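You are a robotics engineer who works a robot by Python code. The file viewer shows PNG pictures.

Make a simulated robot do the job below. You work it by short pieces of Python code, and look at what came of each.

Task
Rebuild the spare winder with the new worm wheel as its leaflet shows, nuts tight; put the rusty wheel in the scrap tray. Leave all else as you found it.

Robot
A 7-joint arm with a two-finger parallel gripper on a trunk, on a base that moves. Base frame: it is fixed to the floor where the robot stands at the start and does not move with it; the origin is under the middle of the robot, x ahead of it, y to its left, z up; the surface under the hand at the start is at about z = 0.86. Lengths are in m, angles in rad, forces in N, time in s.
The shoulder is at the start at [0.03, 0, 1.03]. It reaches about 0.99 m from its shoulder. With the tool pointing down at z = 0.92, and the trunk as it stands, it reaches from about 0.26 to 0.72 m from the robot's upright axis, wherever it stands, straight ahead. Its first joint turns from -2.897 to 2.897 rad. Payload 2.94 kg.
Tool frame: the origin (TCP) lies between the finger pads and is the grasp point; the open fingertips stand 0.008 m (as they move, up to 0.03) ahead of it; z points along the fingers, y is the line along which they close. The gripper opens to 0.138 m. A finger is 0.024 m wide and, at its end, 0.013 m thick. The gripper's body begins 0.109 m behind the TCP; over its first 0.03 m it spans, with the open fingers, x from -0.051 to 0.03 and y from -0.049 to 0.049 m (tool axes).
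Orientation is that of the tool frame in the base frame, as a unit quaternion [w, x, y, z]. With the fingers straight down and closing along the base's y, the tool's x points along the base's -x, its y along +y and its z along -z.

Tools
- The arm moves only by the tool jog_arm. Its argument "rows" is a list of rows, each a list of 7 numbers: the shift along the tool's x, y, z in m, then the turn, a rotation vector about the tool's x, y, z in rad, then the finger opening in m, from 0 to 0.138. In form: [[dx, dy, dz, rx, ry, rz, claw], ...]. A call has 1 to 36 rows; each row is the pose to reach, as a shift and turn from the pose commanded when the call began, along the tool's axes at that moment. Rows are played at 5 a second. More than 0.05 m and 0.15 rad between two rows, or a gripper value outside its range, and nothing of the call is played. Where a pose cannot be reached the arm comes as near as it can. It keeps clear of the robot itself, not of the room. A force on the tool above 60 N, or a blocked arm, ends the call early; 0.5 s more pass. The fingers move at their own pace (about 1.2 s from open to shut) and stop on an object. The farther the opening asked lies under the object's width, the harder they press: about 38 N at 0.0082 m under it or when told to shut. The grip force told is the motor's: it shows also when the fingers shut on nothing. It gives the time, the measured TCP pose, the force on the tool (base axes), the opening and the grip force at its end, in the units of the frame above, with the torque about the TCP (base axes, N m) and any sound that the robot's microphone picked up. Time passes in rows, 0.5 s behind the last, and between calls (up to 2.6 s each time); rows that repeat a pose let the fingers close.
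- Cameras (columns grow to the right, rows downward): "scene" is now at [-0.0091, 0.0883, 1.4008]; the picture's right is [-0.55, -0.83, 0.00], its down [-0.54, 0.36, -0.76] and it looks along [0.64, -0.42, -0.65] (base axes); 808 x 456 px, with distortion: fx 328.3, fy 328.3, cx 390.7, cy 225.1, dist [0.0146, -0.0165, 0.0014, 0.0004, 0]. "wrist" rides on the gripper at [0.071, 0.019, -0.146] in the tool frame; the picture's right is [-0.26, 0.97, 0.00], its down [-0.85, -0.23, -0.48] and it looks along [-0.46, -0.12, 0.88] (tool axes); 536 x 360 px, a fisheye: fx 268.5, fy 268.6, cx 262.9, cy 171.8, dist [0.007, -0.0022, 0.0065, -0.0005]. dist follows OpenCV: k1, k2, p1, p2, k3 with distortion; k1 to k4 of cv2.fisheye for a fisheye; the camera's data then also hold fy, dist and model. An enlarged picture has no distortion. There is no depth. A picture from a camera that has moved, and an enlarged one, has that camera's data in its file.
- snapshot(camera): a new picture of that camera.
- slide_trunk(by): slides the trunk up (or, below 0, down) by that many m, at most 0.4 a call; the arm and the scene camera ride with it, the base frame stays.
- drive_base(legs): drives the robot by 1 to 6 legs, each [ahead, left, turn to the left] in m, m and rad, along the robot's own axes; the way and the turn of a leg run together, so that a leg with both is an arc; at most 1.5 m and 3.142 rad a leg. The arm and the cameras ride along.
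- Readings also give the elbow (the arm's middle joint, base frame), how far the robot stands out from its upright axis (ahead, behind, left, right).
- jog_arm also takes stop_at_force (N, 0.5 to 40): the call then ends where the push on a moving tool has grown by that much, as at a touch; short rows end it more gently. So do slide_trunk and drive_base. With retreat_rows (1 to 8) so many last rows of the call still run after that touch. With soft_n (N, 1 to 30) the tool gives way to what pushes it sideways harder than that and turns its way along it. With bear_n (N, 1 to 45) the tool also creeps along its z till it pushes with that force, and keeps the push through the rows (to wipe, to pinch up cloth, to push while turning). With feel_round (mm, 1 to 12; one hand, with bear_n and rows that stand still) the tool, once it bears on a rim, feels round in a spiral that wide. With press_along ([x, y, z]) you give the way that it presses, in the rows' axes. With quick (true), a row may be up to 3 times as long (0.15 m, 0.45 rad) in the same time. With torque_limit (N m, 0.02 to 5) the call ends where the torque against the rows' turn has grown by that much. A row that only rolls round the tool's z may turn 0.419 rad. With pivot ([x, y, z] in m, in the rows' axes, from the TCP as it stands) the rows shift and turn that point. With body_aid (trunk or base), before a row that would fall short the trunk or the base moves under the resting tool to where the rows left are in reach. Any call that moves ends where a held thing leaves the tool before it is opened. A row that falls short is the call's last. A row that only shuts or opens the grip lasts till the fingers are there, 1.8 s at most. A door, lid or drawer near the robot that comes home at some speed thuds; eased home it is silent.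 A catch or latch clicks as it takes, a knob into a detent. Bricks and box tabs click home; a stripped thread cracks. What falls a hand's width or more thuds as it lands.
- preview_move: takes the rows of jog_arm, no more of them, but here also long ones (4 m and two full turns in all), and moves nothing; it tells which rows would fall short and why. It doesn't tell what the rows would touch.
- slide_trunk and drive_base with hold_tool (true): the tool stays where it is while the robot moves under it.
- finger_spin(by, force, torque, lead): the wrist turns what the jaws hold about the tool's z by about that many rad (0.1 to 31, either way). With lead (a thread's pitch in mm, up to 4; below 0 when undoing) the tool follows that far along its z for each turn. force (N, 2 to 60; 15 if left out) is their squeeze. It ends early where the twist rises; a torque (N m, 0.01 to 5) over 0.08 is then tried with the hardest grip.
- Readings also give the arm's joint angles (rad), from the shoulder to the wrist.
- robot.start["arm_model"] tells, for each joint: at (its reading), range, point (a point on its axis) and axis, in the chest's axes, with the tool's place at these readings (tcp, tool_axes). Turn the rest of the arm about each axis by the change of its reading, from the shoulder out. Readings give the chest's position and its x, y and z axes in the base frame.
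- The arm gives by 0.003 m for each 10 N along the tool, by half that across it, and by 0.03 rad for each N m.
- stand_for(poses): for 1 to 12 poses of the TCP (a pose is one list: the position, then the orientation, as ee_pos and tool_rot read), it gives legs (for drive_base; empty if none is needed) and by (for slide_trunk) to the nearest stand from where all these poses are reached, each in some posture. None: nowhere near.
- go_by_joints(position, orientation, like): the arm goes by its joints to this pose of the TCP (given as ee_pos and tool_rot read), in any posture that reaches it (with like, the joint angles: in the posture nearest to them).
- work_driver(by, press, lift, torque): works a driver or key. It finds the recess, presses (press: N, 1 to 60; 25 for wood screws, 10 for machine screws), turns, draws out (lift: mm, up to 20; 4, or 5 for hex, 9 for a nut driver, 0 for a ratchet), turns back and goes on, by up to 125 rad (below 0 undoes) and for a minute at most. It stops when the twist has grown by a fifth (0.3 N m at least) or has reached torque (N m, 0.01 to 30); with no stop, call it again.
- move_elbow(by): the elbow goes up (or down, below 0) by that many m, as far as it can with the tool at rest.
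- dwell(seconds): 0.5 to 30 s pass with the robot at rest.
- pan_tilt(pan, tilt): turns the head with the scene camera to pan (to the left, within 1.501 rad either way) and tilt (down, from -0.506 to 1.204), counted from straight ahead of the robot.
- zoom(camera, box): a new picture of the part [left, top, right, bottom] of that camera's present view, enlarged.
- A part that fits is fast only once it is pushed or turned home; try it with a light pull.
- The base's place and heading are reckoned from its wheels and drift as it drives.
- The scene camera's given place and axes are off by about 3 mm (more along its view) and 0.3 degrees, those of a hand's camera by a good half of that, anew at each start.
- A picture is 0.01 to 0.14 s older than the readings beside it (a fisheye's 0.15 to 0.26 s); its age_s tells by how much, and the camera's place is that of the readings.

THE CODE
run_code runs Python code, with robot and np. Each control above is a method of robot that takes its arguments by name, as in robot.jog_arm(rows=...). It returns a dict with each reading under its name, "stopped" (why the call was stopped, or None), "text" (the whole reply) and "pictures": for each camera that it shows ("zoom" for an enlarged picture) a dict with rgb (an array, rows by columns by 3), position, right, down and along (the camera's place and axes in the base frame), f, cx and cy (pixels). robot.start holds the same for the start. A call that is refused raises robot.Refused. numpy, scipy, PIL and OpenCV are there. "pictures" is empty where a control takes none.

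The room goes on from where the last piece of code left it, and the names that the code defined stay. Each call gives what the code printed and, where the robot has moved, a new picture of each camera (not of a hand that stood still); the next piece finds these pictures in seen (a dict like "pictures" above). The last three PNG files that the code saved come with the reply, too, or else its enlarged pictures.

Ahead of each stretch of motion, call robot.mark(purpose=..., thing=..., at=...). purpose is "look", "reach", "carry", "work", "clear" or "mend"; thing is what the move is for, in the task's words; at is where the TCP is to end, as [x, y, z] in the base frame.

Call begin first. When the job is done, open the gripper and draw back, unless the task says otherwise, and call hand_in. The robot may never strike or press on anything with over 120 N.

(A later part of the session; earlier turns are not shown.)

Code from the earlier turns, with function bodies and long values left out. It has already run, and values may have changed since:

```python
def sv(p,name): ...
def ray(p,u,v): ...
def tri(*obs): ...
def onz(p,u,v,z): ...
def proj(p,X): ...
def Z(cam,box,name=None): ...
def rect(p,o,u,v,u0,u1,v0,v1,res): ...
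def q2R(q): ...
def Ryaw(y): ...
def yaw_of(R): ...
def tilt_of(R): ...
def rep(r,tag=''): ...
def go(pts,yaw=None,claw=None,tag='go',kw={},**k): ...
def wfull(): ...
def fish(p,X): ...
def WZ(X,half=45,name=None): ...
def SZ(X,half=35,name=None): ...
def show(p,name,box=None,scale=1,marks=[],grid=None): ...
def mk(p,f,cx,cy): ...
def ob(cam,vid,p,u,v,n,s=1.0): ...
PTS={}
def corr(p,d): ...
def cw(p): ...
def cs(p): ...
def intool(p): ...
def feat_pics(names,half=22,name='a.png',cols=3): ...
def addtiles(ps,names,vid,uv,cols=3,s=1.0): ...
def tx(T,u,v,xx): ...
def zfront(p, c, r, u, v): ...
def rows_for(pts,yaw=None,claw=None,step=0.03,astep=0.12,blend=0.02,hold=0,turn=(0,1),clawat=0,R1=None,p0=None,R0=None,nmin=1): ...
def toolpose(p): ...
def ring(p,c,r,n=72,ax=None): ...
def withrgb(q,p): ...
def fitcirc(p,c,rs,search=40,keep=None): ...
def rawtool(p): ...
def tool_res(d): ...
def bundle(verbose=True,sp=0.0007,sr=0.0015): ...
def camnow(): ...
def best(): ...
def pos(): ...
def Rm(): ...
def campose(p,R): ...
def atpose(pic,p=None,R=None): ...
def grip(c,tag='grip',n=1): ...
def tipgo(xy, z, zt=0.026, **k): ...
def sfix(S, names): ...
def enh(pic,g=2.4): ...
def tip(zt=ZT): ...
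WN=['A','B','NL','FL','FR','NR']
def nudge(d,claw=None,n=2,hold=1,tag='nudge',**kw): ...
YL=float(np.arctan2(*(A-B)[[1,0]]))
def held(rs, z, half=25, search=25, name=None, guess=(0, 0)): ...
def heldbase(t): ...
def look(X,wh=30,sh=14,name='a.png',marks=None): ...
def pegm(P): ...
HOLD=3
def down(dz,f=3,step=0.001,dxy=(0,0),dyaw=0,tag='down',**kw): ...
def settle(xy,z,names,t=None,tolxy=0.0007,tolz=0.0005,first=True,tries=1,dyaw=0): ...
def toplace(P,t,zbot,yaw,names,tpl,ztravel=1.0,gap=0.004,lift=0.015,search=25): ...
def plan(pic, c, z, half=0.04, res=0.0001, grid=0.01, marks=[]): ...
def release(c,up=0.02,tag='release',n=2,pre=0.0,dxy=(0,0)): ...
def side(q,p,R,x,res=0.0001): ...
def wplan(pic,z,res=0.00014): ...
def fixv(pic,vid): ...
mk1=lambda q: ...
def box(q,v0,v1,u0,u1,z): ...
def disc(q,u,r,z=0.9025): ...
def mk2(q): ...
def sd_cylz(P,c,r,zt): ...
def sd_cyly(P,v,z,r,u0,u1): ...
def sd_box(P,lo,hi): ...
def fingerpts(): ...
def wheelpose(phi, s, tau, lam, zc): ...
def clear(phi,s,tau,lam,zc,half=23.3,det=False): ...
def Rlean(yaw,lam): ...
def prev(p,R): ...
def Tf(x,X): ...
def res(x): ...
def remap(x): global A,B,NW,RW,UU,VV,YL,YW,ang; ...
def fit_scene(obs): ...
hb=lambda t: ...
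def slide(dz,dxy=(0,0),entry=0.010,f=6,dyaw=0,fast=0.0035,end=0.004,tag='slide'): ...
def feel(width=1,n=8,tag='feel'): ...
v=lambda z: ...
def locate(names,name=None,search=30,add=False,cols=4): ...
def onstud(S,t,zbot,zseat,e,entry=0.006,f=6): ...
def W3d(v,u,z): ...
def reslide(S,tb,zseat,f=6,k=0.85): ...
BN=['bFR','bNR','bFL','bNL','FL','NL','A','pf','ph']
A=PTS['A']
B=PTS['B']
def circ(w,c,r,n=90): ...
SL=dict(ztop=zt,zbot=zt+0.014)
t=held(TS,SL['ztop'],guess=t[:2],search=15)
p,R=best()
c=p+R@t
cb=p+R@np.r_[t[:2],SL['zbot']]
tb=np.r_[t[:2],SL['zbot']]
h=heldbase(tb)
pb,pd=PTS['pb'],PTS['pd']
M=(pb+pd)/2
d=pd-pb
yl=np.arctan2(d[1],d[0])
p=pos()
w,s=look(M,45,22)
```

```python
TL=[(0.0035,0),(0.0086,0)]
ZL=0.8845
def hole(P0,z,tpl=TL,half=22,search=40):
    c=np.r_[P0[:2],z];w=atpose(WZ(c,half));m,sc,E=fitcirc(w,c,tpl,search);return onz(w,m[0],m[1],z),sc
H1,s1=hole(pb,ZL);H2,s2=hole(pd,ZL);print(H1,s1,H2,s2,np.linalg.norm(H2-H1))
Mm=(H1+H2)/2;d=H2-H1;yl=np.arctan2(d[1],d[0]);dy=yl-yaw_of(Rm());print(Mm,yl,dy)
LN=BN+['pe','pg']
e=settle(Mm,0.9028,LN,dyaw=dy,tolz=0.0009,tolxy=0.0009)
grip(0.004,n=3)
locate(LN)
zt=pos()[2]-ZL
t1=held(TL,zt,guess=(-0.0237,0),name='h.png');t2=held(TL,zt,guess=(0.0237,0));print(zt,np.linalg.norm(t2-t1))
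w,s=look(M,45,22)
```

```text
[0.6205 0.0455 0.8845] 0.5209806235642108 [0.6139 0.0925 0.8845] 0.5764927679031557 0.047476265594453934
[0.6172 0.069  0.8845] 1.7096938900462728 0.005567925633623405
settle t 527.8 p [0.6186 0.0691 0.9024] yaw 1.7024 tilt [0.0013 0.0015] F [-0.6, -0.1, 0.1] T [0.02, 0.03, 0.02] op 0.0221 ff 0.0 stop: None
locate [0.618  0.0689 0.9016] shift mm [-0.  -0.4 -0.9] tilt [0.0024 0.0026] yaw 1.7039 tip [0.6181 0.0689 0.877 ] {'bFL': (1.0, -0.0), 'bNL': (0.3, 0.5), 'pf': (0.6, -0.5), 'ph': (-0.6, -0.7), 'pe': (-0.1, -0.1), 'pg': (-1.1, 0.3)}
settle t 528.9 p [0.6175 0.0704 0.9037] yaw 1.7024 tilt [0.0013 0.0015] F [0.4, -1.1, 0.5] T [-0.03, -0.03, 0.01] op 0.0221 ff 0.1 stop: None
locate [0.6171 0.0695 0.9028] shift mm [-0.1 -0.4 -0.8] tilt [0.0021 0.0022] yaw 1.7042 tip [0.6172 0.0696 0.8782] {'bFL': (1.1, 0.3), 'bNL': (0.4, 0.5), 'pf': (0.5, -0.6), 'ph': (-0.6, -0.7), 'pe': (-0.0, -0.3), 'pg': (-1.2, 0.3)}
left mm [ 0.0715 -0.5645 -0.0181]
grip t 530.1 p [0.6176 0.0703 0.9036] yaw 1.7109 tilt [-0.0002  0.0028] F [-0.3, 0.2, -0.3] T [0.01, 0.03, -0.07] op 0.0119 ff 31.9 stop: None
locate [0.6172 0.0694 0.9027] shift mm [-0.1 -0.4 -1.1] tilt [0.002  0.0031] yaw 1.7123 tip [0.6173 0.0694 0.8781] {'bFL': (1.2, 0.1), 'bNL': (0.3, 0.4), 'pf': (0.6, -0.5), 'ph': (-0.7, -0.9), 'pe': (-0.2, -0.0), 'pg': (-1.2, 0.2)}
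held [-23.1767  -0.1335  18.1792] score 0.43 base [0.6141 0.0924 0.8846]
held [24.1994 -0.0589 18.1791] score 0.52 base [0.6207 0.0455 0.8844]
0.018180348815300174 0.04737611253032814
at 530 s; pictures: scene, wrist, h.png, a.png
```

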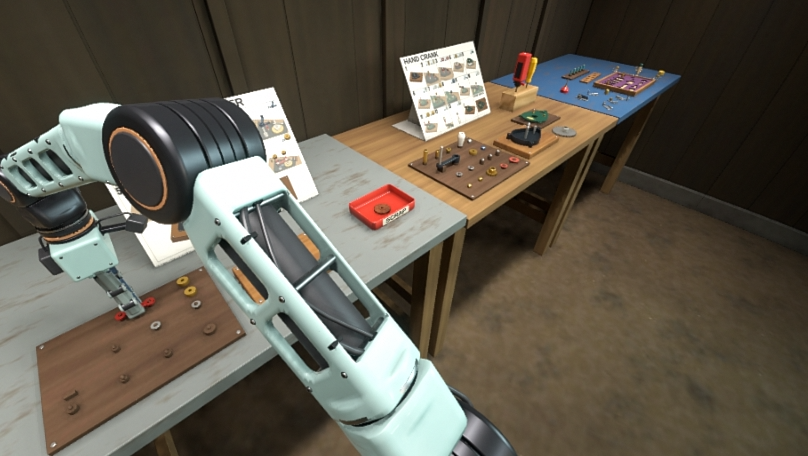

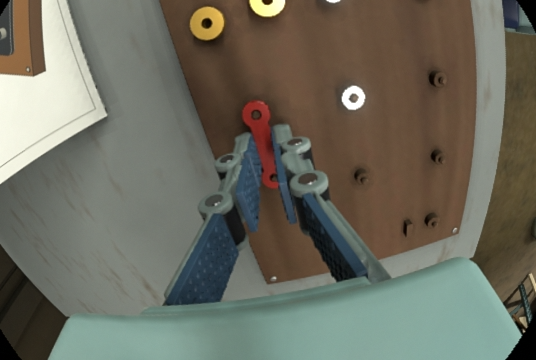

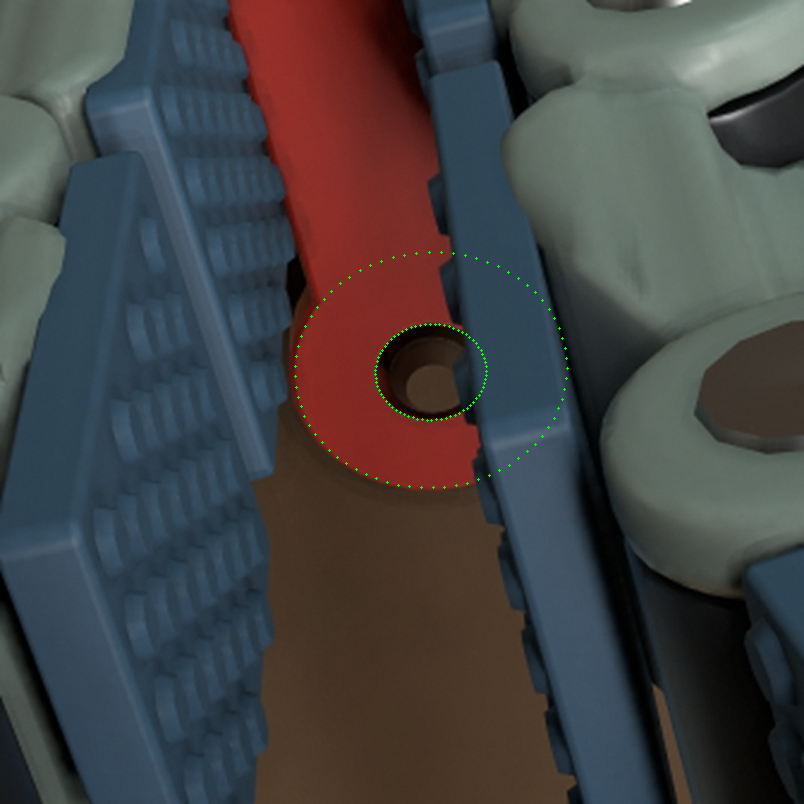

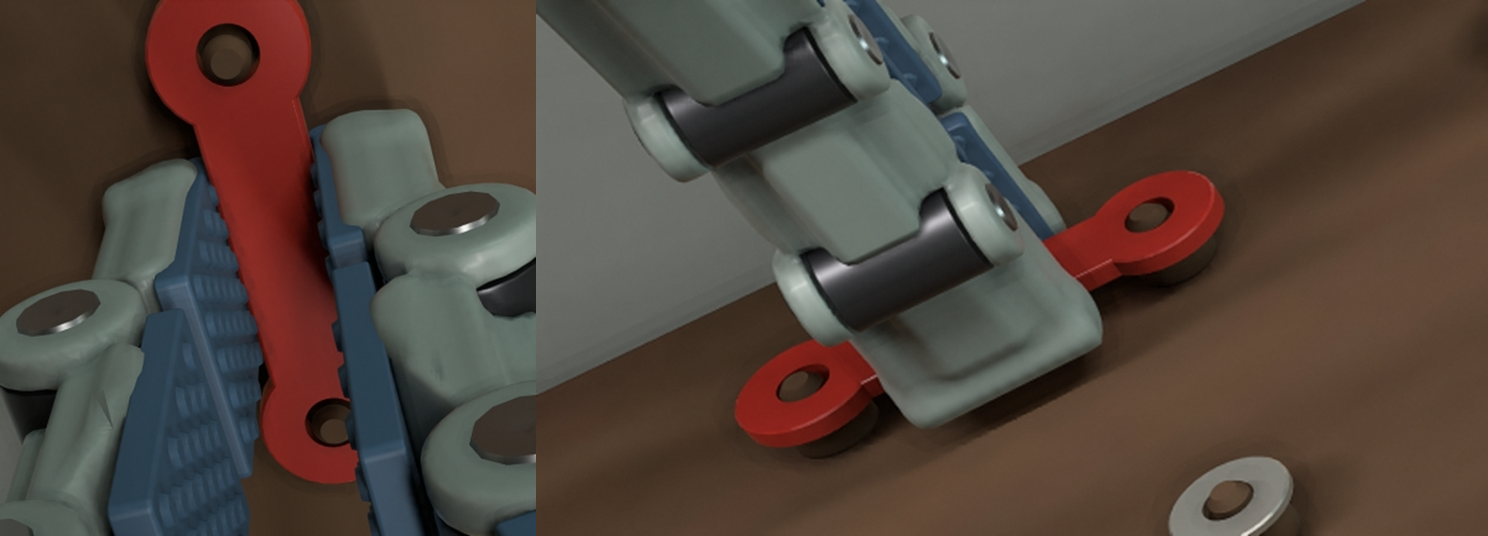

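```python
LK=dict(ztop=zt,zbot=zt+0.004)
tm=(t1+t2)/2;MS=(A+B)/2
dl=t2-t1;rel=np.arctan2(dl[1],dl[0]);print(rel)
robot.mark(purpose='carry',thing='link',at=[float(MS[0]),float(MS[1]),0.9477])
_,e=toplace(MS,tm,LK['zbot'],YL+rel,WN,None,ztravel=1.0,gap=0.006)
def linkerr():
    global t1,t2
    t1=held(TL,LK['ztop'],guess=t1[:2],search=20);t2=held(TL,LK['ztop'],guess=t2[:2],search=20)
    h1=heldbase(np.r_[t1[:2],LK['zbot']]);h2=heldbase(np.r_[t2[:2],LK['zbot']])
    e=(A+B)/2-(h1+h2)/2;dyaw=np.arctan2(*(A-B)[1::-1])-np.arctan2(*(h1-h2)[1::-1])
    print('A-h1',(A-h1)*1000,'B-h2',(B-h2)*1000,'e',e*1000,'dyaw',dyaw);return e,dyaw
e,dyaw=linkerr()
w,s=look(MS,45,22)
```

```text
0.0015737588899906424
go t 534.6 p [ 0.558  -0.1971  0.9741] yaw 2.1964 tilt [-0.0063  0.001 ] F [0.5, 0.2, 0.0] T [0.02, -0.01, 0.0] op 0.0119 ff 31.7 stop: None
locate [ 0.5587 -0.1983  0.9743] shift mm [ 1.1 -0.6  0.2] tilt [-0.0052  0.001 ] yaw 2.1959 tip [ 0.5586 -0.1982  0.9497] {'B': (0.3, -0.3), 'FL': (-0.7, 0.3), 'NR': (-0.3, -0.4)}
to target mm [-0.6557  0.9806 -6.8179]
held [-23.0903  -0.0973  18.1801] score 0.39 base [ 0.5452 -0.1795  0.9562]
held [24.215  -0.0676 18.1803] score 0.41 base [ 0.5728 -0.2178  0.956 ]
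A-h1 [-0.7346  1.0123 -6.9903] B-h2 [-0.6141  1.0476 -6.6452] e [-0.6743  1.03   -6.8178] dyaw 0.0025025027825962276
at 535 s; pictures: scene, wrist, a.png
```

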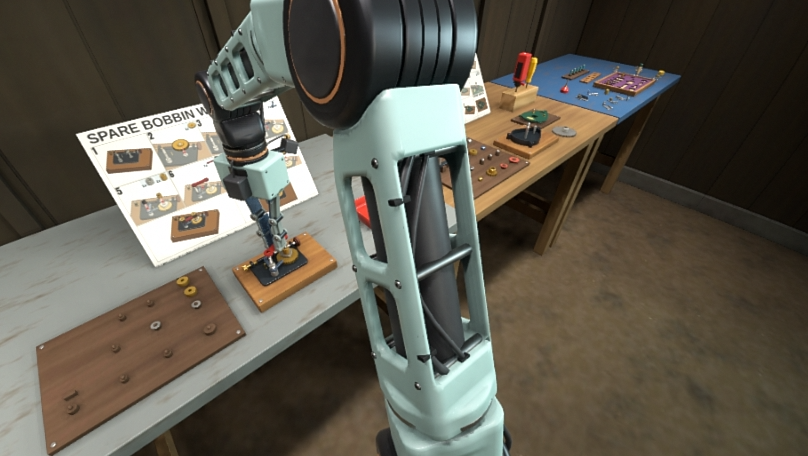

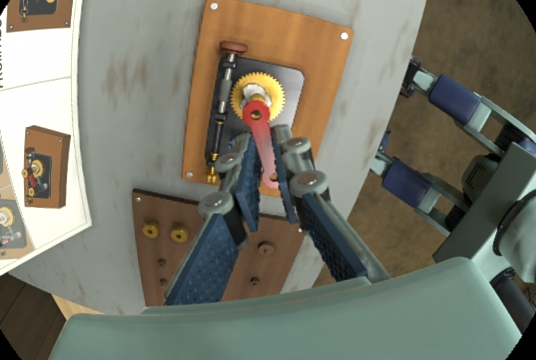

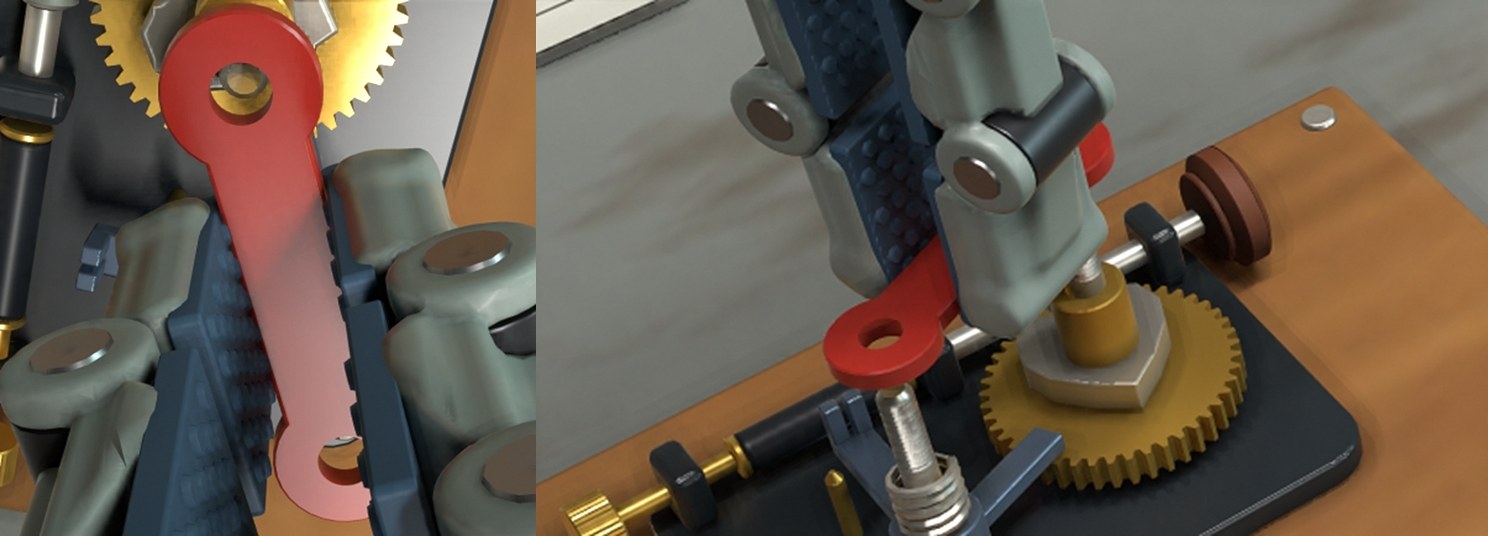

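```python
tm=(t1+t2)/2
left=onstud(MS,tm,LK['zbot'],0.9256,e,entry=0.010,f=4)
e,dyaw=linkerr()
w,s=look(MS+[0,0,-0.015],45,22)
```

```text
slide t 538.2 p [ 0.558  -0.1965  0.9518] yaw 2.1964 tilt [-0.0045  0.    ] F [2.3, -2.3, 0.7] T [-0.01, -0.05, 0.03] op 0.0119 ff 31.9 stop: stopped in row 16: the force on the tool changed by as much as was asked; the commanded pose now lies on the row's line, as far along as the tool got
locate [ 0.5575 -0.1966  0.9512] shift mm [ 0.2  0.5 -0.1] tilt [-0.0032  0.0002] yaw 2.1958 tip [ 0.5574 -0.1966  0.9266] {'A': (-0.1, -0.0), 'B': (0.1, 0.0), 'FL': (0.1, 0.1), 'NR': (-0.3, 0.1)}
bottom [ 0.5578 -0.197   0.9291] above seat mm 3.4585004004604736 off mm [-0.4844  0.6435]
held [-23.156   -0.0844  18.1805] score 0.37 base [ 0.544  -0.1777  0.9331]
held [24.2271 -0.1121 18.1802] score 0.33 base [ 0.5717 -0.2161  0.933 ]
A-h1 [ 0.4712 -0.7083 16.0735] B-h2 [ 0.5033 -0.6406 16.3331] e [ 0.4873 -0.6745 16.2033] dyaw 0.0013876671396619855
at 538 s; pictures: scene, wrist, a.png
```

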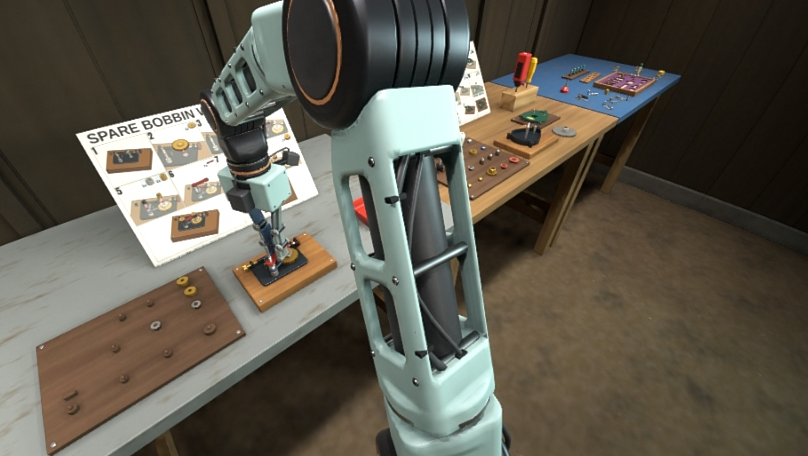

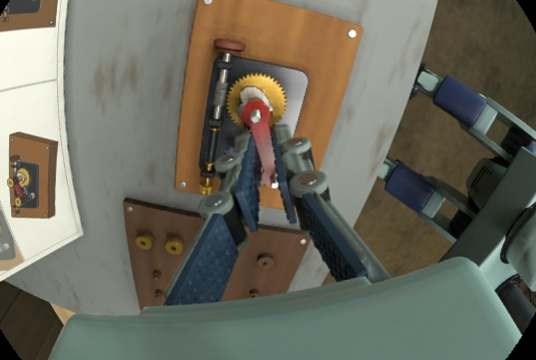

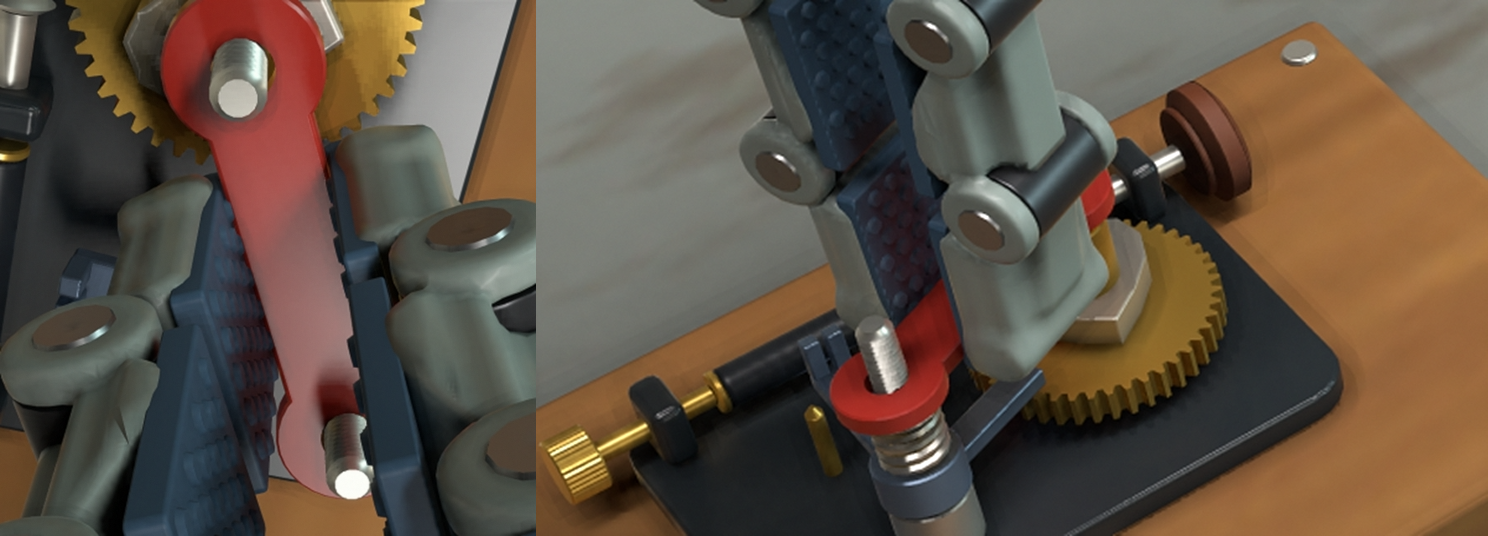

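```python
tb=np.r_[((t1+t2)/2)[:2],LK['zbot']]
left=reslide(MS,tb,0.9256,f=6,k=1.3)
e,dyaw=linkerr()
w,s=look(MS+[0,0,-0.015],45,22)
```

```text
reslide t 540.0 p [ 0.558  -0.1965  0.9518] yaw 2.1964 tilt [-0.0045  0.    ] F [-0.7, 0.2, 0.4] T [0.0, 0.0, 0.01] op 0.0119 ff 32.3 stop: stopped in row 6: the force on the tool changed by as much as was asked; the commanded pose now lies on the row's line, as far along as the tool got
locate [ 0.5575 -0.1966  0.9513] shift mm [ 0.2  0.5 -0.1] tilt [-0.004   0.0006] yaw 2.1957 tip [ 0.5574 -0.1966  0.9267] {'A': (-0.0, -0.1), 'B': (0.2, 0.1), 'FL': (-0.1, 0.0), 'NR': (-0.4, 0.0)}
bottom [ 0.5578 -0.1969  0.9291] above seat mm 3.4764994367554314 off mm [-0.4856  0.6625]
held [-23.1878  -0.0923  18.1804] score 0.37 base [ 0.544  -0.1777  0.9331]
held [24.2181 -0.1277 18.1803] score 0.33 base [ 0.5717 -0.2161  0.933 ]
A-h1 [ 0.4799 -0.7281 16.036 ] B-h2 [ 0.496  -0.6439 16.3347] e [ 0.4879 -0.686  16.1853] dyaw 0.001317600168835309
at 540 s; pictures: scene, wrist, a.png
```

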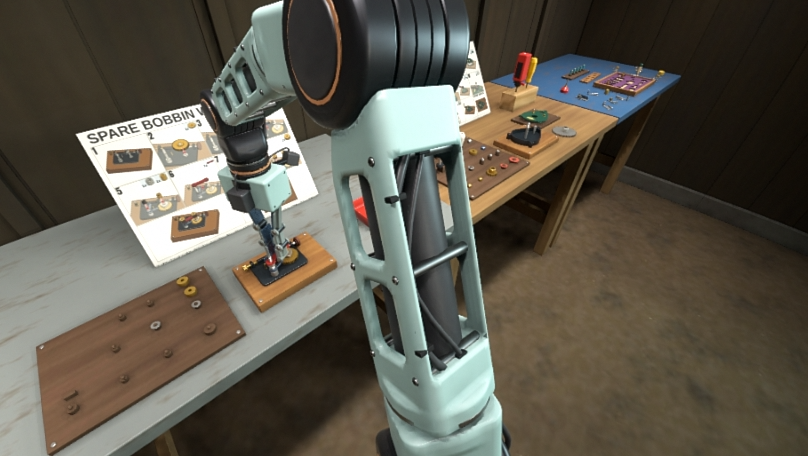

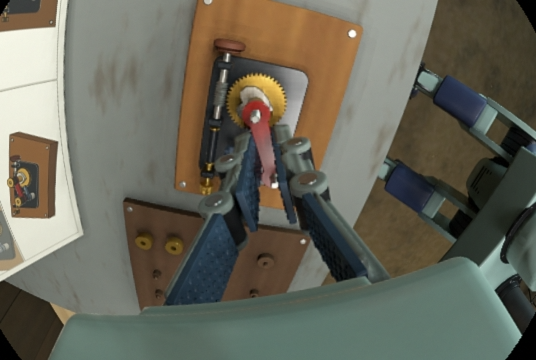

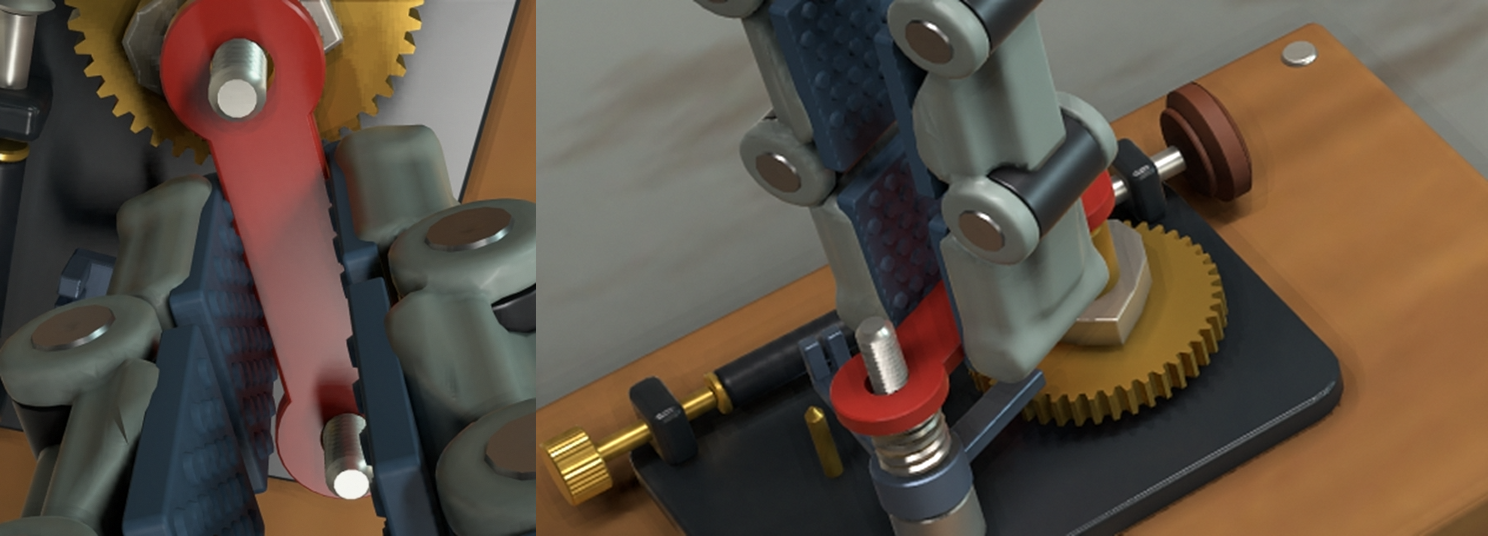

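```python
tb=np.r_[((t1+t2)/2)[:2],LK['zbot']]
left=reslide(MS,tb,0.9256,f=6,k=0.95)
e,dyaw=linkerr()
w,s=look(MS+[0,0,-0.015],45,22)
```

```text
reslide t 541.9 p [ 0.556  -0.1972  0.9483] yaw 2.1964 tilt [-0.0063  0.001 ] F [-0.1, 0.7, -0.3] T [0.01, -0.02, 0.0] op 0.0119 ff 31.6 stop: None
locate [ 0.5578 -0.1975  0.9472] shift mm [1.  0.4 0.1] tilt [-0.0044  0.0011] yaw 2.1956 tip [ 0.5577 -0.1975  0.9226] {'A': (-0.1, -0.0), 'B': (0.1, 0.2), 'FL': (-0.3, 0.1), 'NR': (-0.4, -0.3)}
bottom [ 0.5581 -0.1979  0.925 ] above seat mm -0.5813787812484206 off mm [-0.2188 -0.2563]
held [-23.0902  -0.0973  18.18  ] score 0.31 base [ 0.5443 -0.1787  0.9291]
held [24.2115 -0.1034 18.1804] score 0.36 base [ 0.572  -0.2171  0.9289]
A-h1 [ 0.1487  0.2898 20.0797] B-h2 [ 0.2514  0.3078 20.407 ] e [ 0.2001  0.2988 20.2433] dyaw 0.0019808231916984553
at 542 s; pictures: scene, wrist, a.png
```

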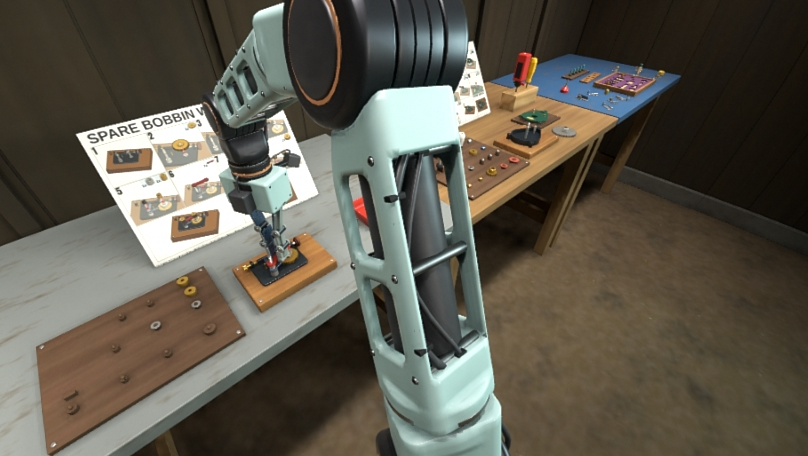

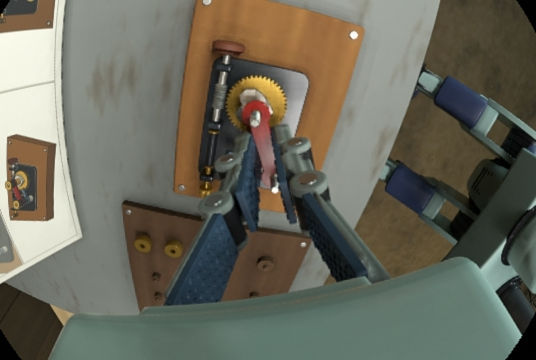

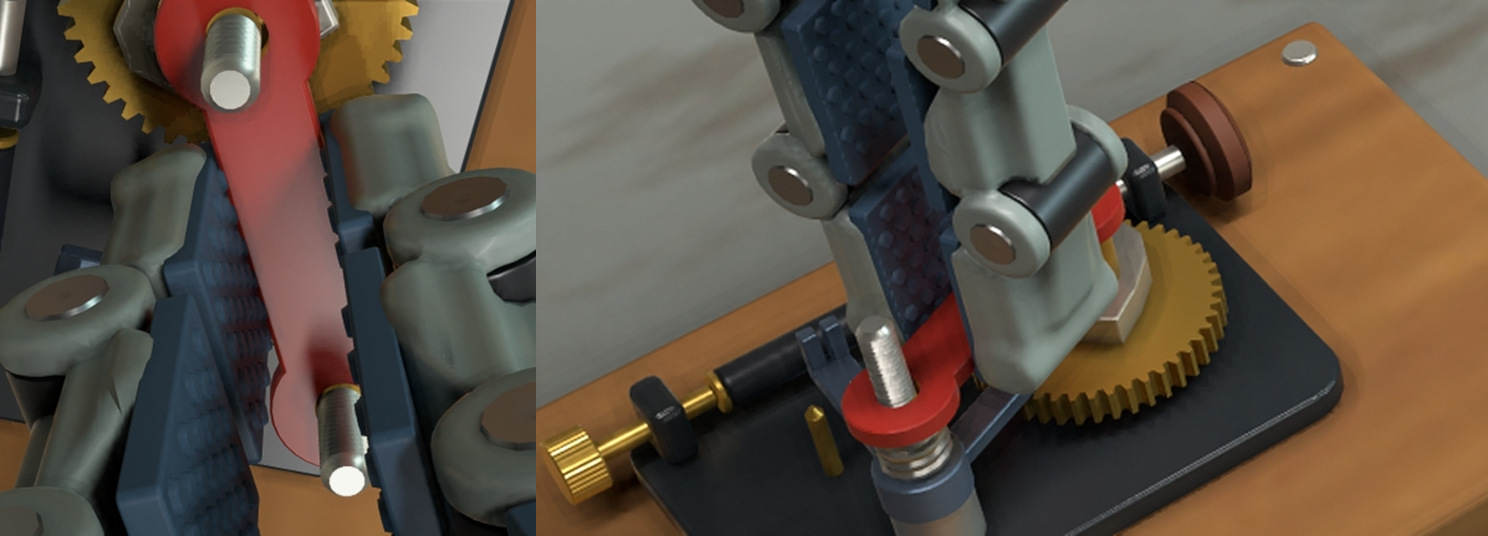

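```python
robot.mark(purpose='clear',thing='link',at=[float(MS[0]),float(MS[1]),0.98])
release(0.024,up=0.033,n=3)
P=PTS['pc']
robot.mark(purpose='reach',thing='washer',at=[float(P[0]),float(P[1]),0.9045])
p=pos()
go([[p[0],p[1],0.984],[P[0],P[1],0.965],[P[0],P[1],0.915]],yaw=2.3,claw=0.026,turn=(0.1,0.8),hold=HOLD,step=0.027)
LN=['bFR','bNR','bFL','bNL','FL','NL','pf','ph','pe','pg','pb','pd']
locate(LN,name='l.png')
TW=[(0.0076,0),(0.0035,0)];ZW=0.8825
X,sc=hole(P,ZW,TW);print(X,sc)
w,s=look(P,25,14)
```

```text
release t 543.4 p [ 0.5569 -0.1976  0.9789] yaw 2.1964 tilt [-0.0063  0.001 ] F [-0.2, 0.4, 0.0] T [-0.01, -0.03, -0.01] op 0.0238 ff 0.2 stop: None
go t 546.9 p [0.5566 0.0397 0.9147] yaw 2.2993 tilt [0.0016 0.0036] F [0.1, -0.5, 0.5] T [0.02, 0.0, -0.02] op 0.026 ff 0.0 stop: None
locate [0.5565 0.0397 0.9142] shift mm [ 0.2 -0.3 -1. ] tilt [0.002  0.0028] yaw 2.3004 tip [0.5565 0.0398 0.8896] {'bNR': (0.8, -0.2), 'bFL': (0.4, 0.8), 'pf': (0.1, -0.6), 'ph': (-0.3, -0.6), 'pg': (-1.6, -0.1), 'pb': (0.5, 0.2), 'pd': (0.3, 0.1)}
[0.5563 0.0408 0.8825] 0.6372117002971673
at 547 s; pictures: scene, wrist, l.png, a.png
```

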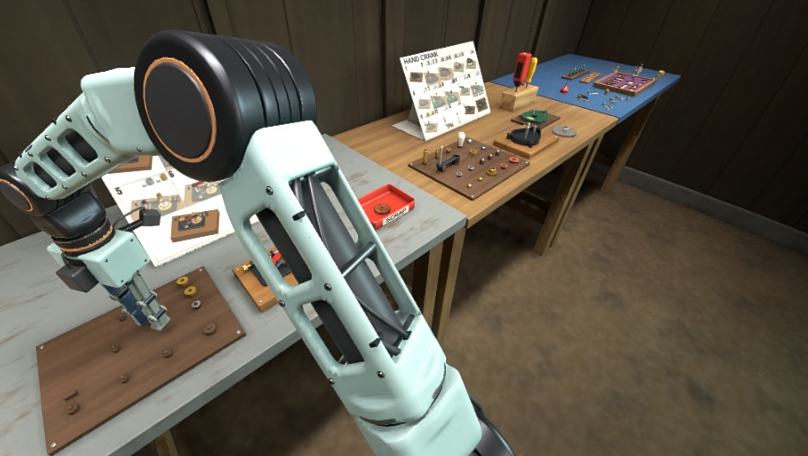

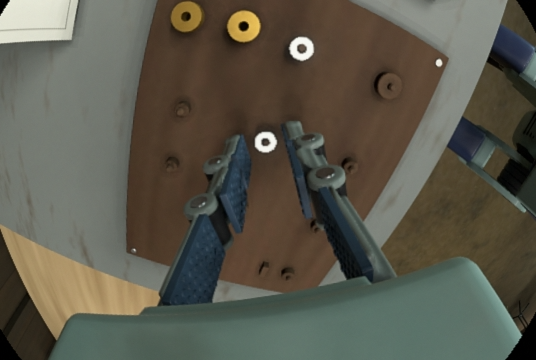

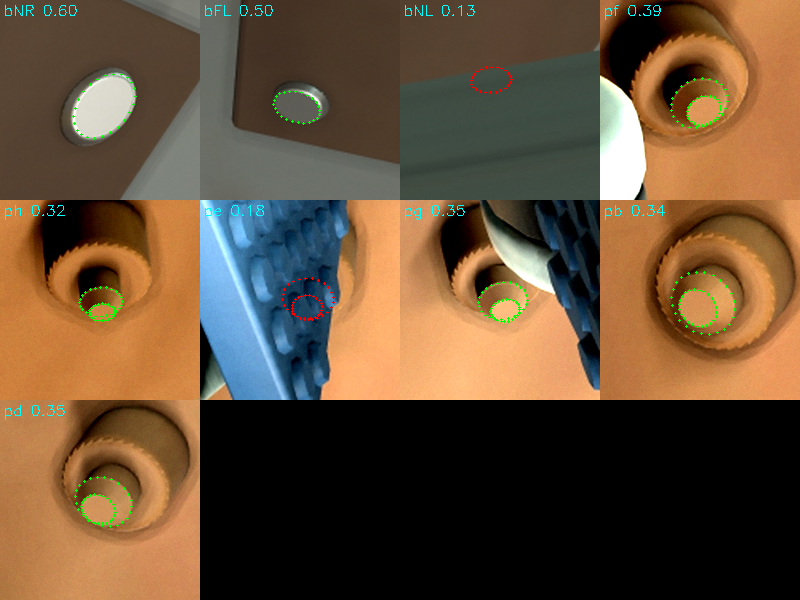

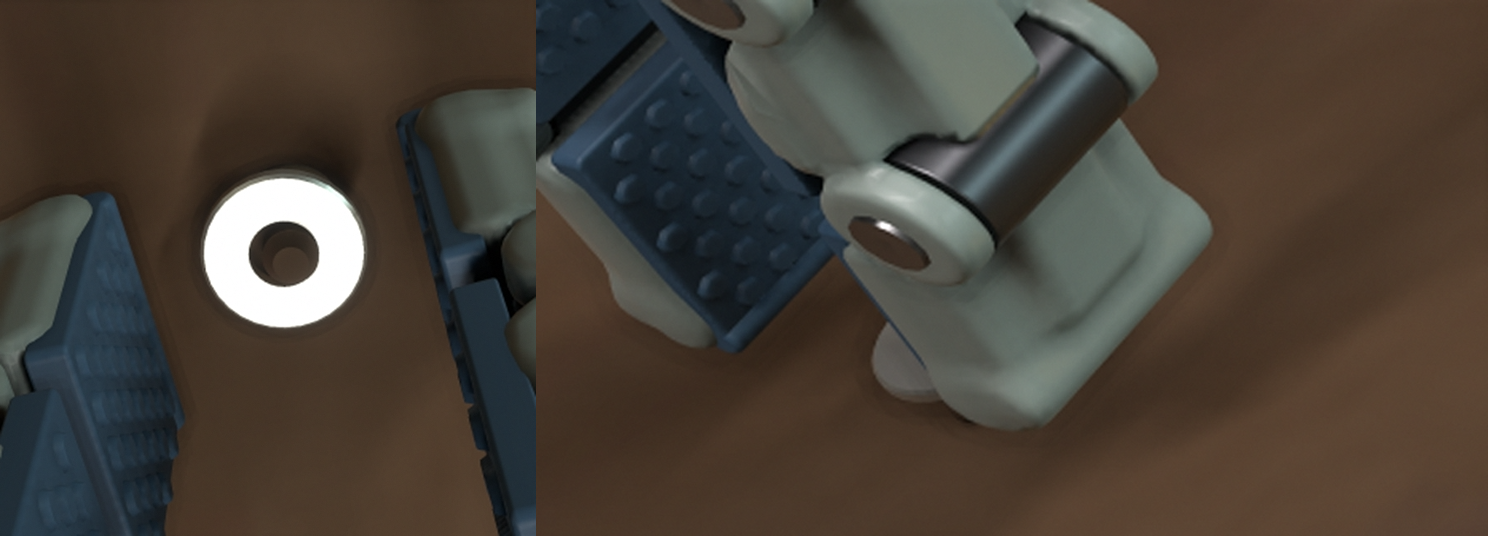

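```python
e=settle(X,0.9045,LN,tolz=0.0008,tolxy=0.0009)
grip(0.0125,n=3)
locate(LN)
zt=pos()[2]-ZW
t=held(TW,zt,name='h.png');print(zt)
w,s=look(P,25,14)
```

```text
settle t 548.0 p [0.557  0.0402 0.9051] yaw 2.2993 tilt [0.0008 0.0018] F [-0.3, -0.3, 1.1] T [0.02, 0.01, -0.01] op 0.026 ff 0.0 stop: None
locate [0.5559 0.0404 0.9045] shift mm [-0.6  0.4 -0.2] tilt [0.0008 0.0025] yaw 2.3009 tip [0.5559 0.0404 0.8799] {'bNR': (0.7, 0.1), 'bFL': (0.0, 1.1), 'pf': (0.4, -0.5), 'ph': (-0.3, -0.4), 'pg': (-1.6, -0.2), 'pb': (0.7, 0.2), 'pd': (0.3, 0.2)}
left mm [ 0.3857  0.3477 -0.0328]
grip t 549.2 p [0.557  0.0402 0.9051] yaw 2.2993 tilt [0.0008 0.0018] F [-0.1, -1.1, -0.4] T [0.03, 0.0, -0.01] op 0.0161 ff 11.9 stop: None
locate [0.5559 0.0403 0.9046] shift mm [-0.6  0.3 -0.1] tilt [0.0009 0.0028] yaw 2.3010 tip [0.5559 0.0404 0.88  ] {'bNR': (0.4, 0.2), 'bFL': (-0.2, 0.9), 'pf': (-0.1, -0.5), 'ph': (-0.7, -0.5), 'pb': (0.5, 0.3), 'pd': (0.1, 0.1)}
held [-0.0752 -0.1001 22.1157] score 0.69 base [0.5559 0.0405 0.8825]
0.02211533317520109
at 549 s; pictures: scene, wrist, h.png, a.png
```

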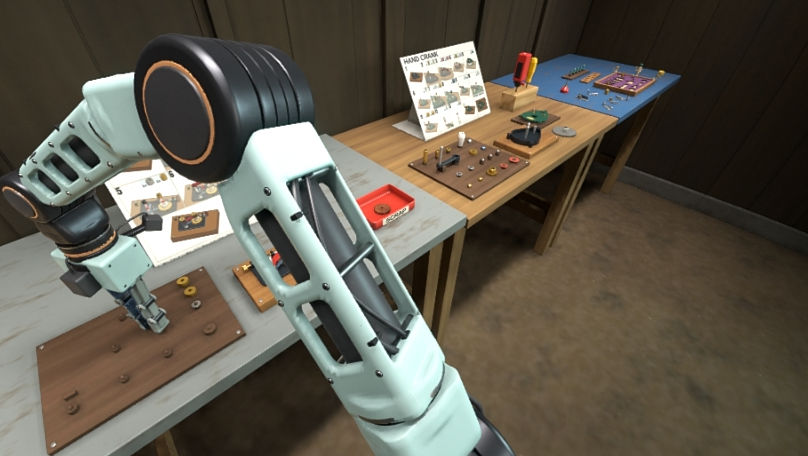

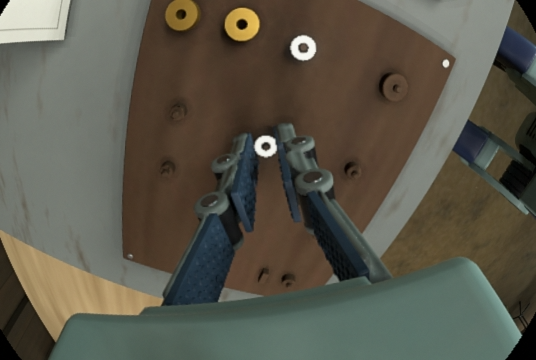

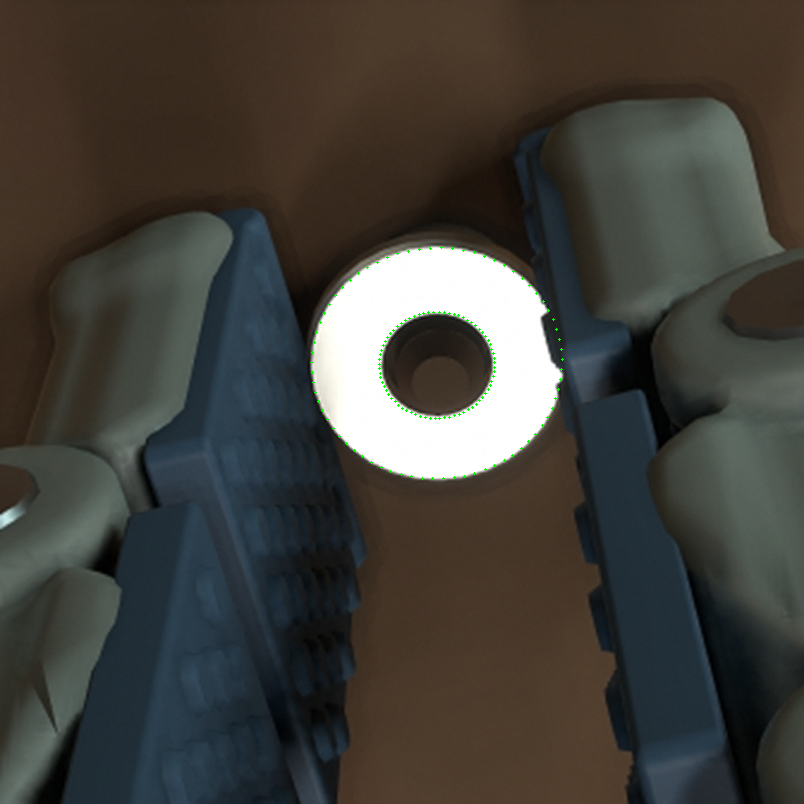

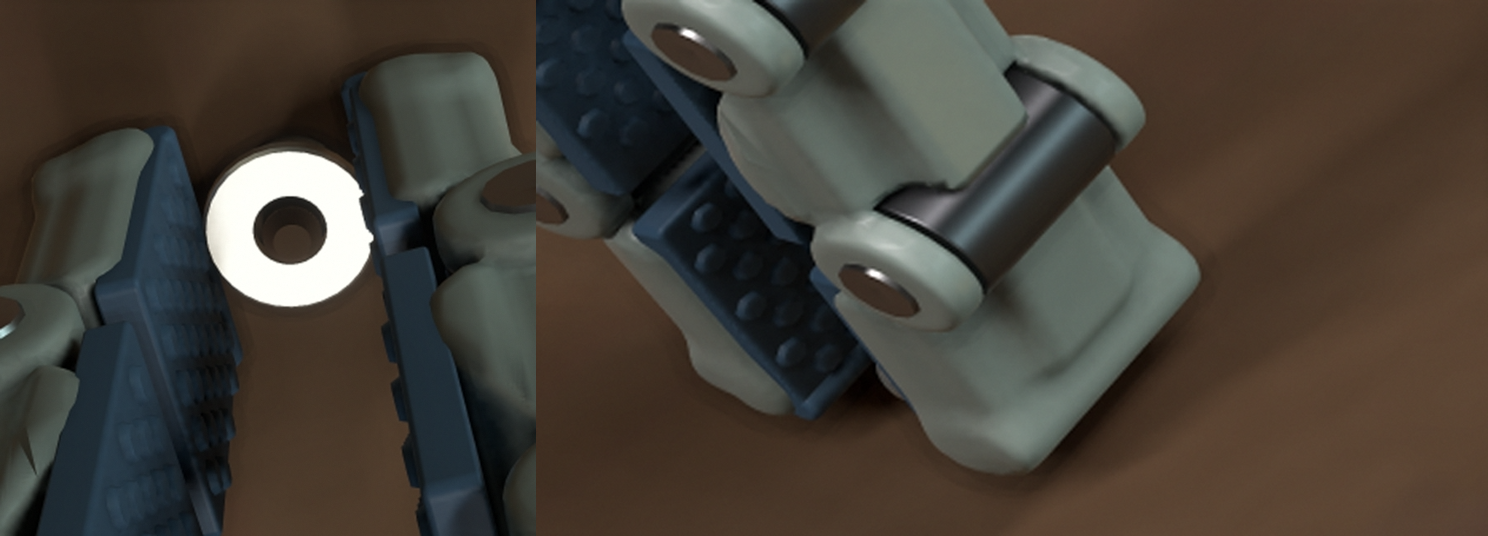

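```python
robot.mark(purpose='carry',thing='washer',at=[float(A[0]),float(A[1]),0.955])
zb=zt+0.0016
t,e=toplace(A,t,zb,YL,WN,TW,ztravel=0.997,gap=0.006)
w,s=look(A+np.array([0,0,0.0]),26,14)
```

```text
go t 553.1 p [ 0.5425 -0.1788  0.977 ] yaw 2.1928 tilt [-0.0018  0.0009] F [0.2, -0.6, -1.1] T [0.04, 0.03, -0.02] op 0.0161 ff 12.0 stop: None
locate [ 0.5433 -0.1791  0.9762] shift mm [ 1.4 -0.3 -0.4] tilt [-0.0017 -0.0026] yaw 2.1937 tip [ 0.5433 -0.1791  0.9516] {'B': (-1.1, 1.2), 'FL': (0.4, -1.5), 'NR': (0.3, -0.8)}
held [-0.0609 -0.0963 22.1157] score 0.62 base [ 0.5433 -0.179   0.9541]
to target mm [ 1.0889  0.6028 -7.3091]
at 553 s; pictures: scene, wrist, a.png
```

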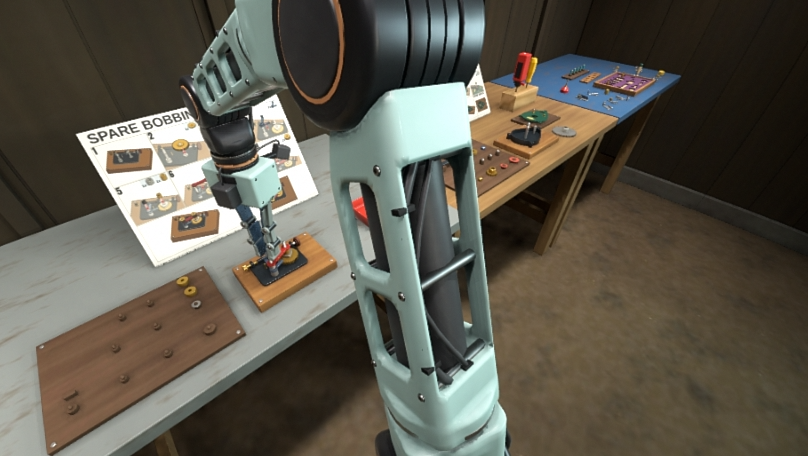

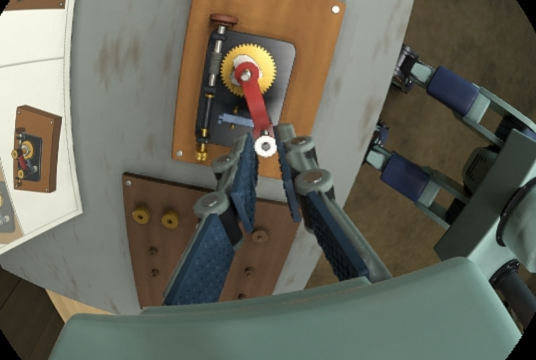

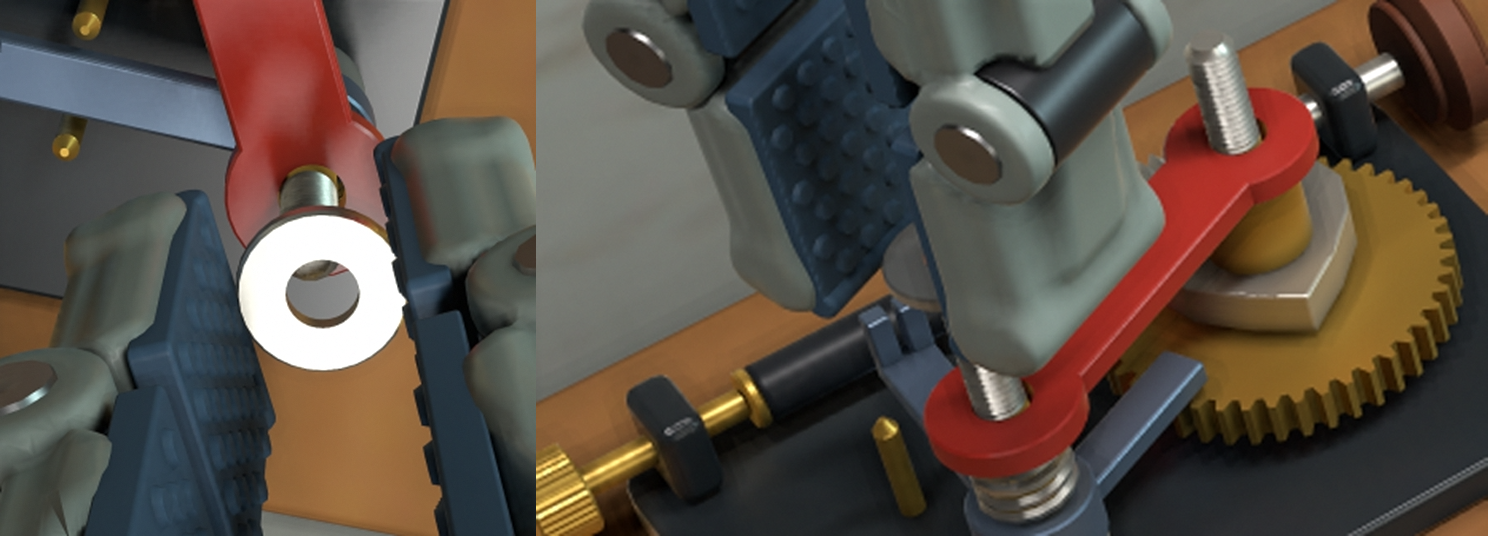

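```python
locate(WN,name='l.png')
p,R=best();c=p+R@t
w=atpose(WZ(A,12))
show(w,'a.png',None,2,[circ(w,A,0.002),circ(w,A-[0,0,0.001],0.003),circ(w,np.r_[A[:2],0.929],0.003),circ(w,c,0.0034)])
print((A-c)*1000)
```

```text
locate [ 0.5433 -0.1791  0.9762] shift mm [ 1.4 -0.3 -0.4] tilt [-0.0017 -0.0026] yaw 2.1937 tip [ 0.5433 -0.1791  0.9516] {'B': (-1.1, 1.2), 'FL': (0.4, -1.5), 'NR': (0.3, -0.8)}
[ 1.0862  0.5987 -8.9087]
at 553 s; pictures: l.png, a.png
```

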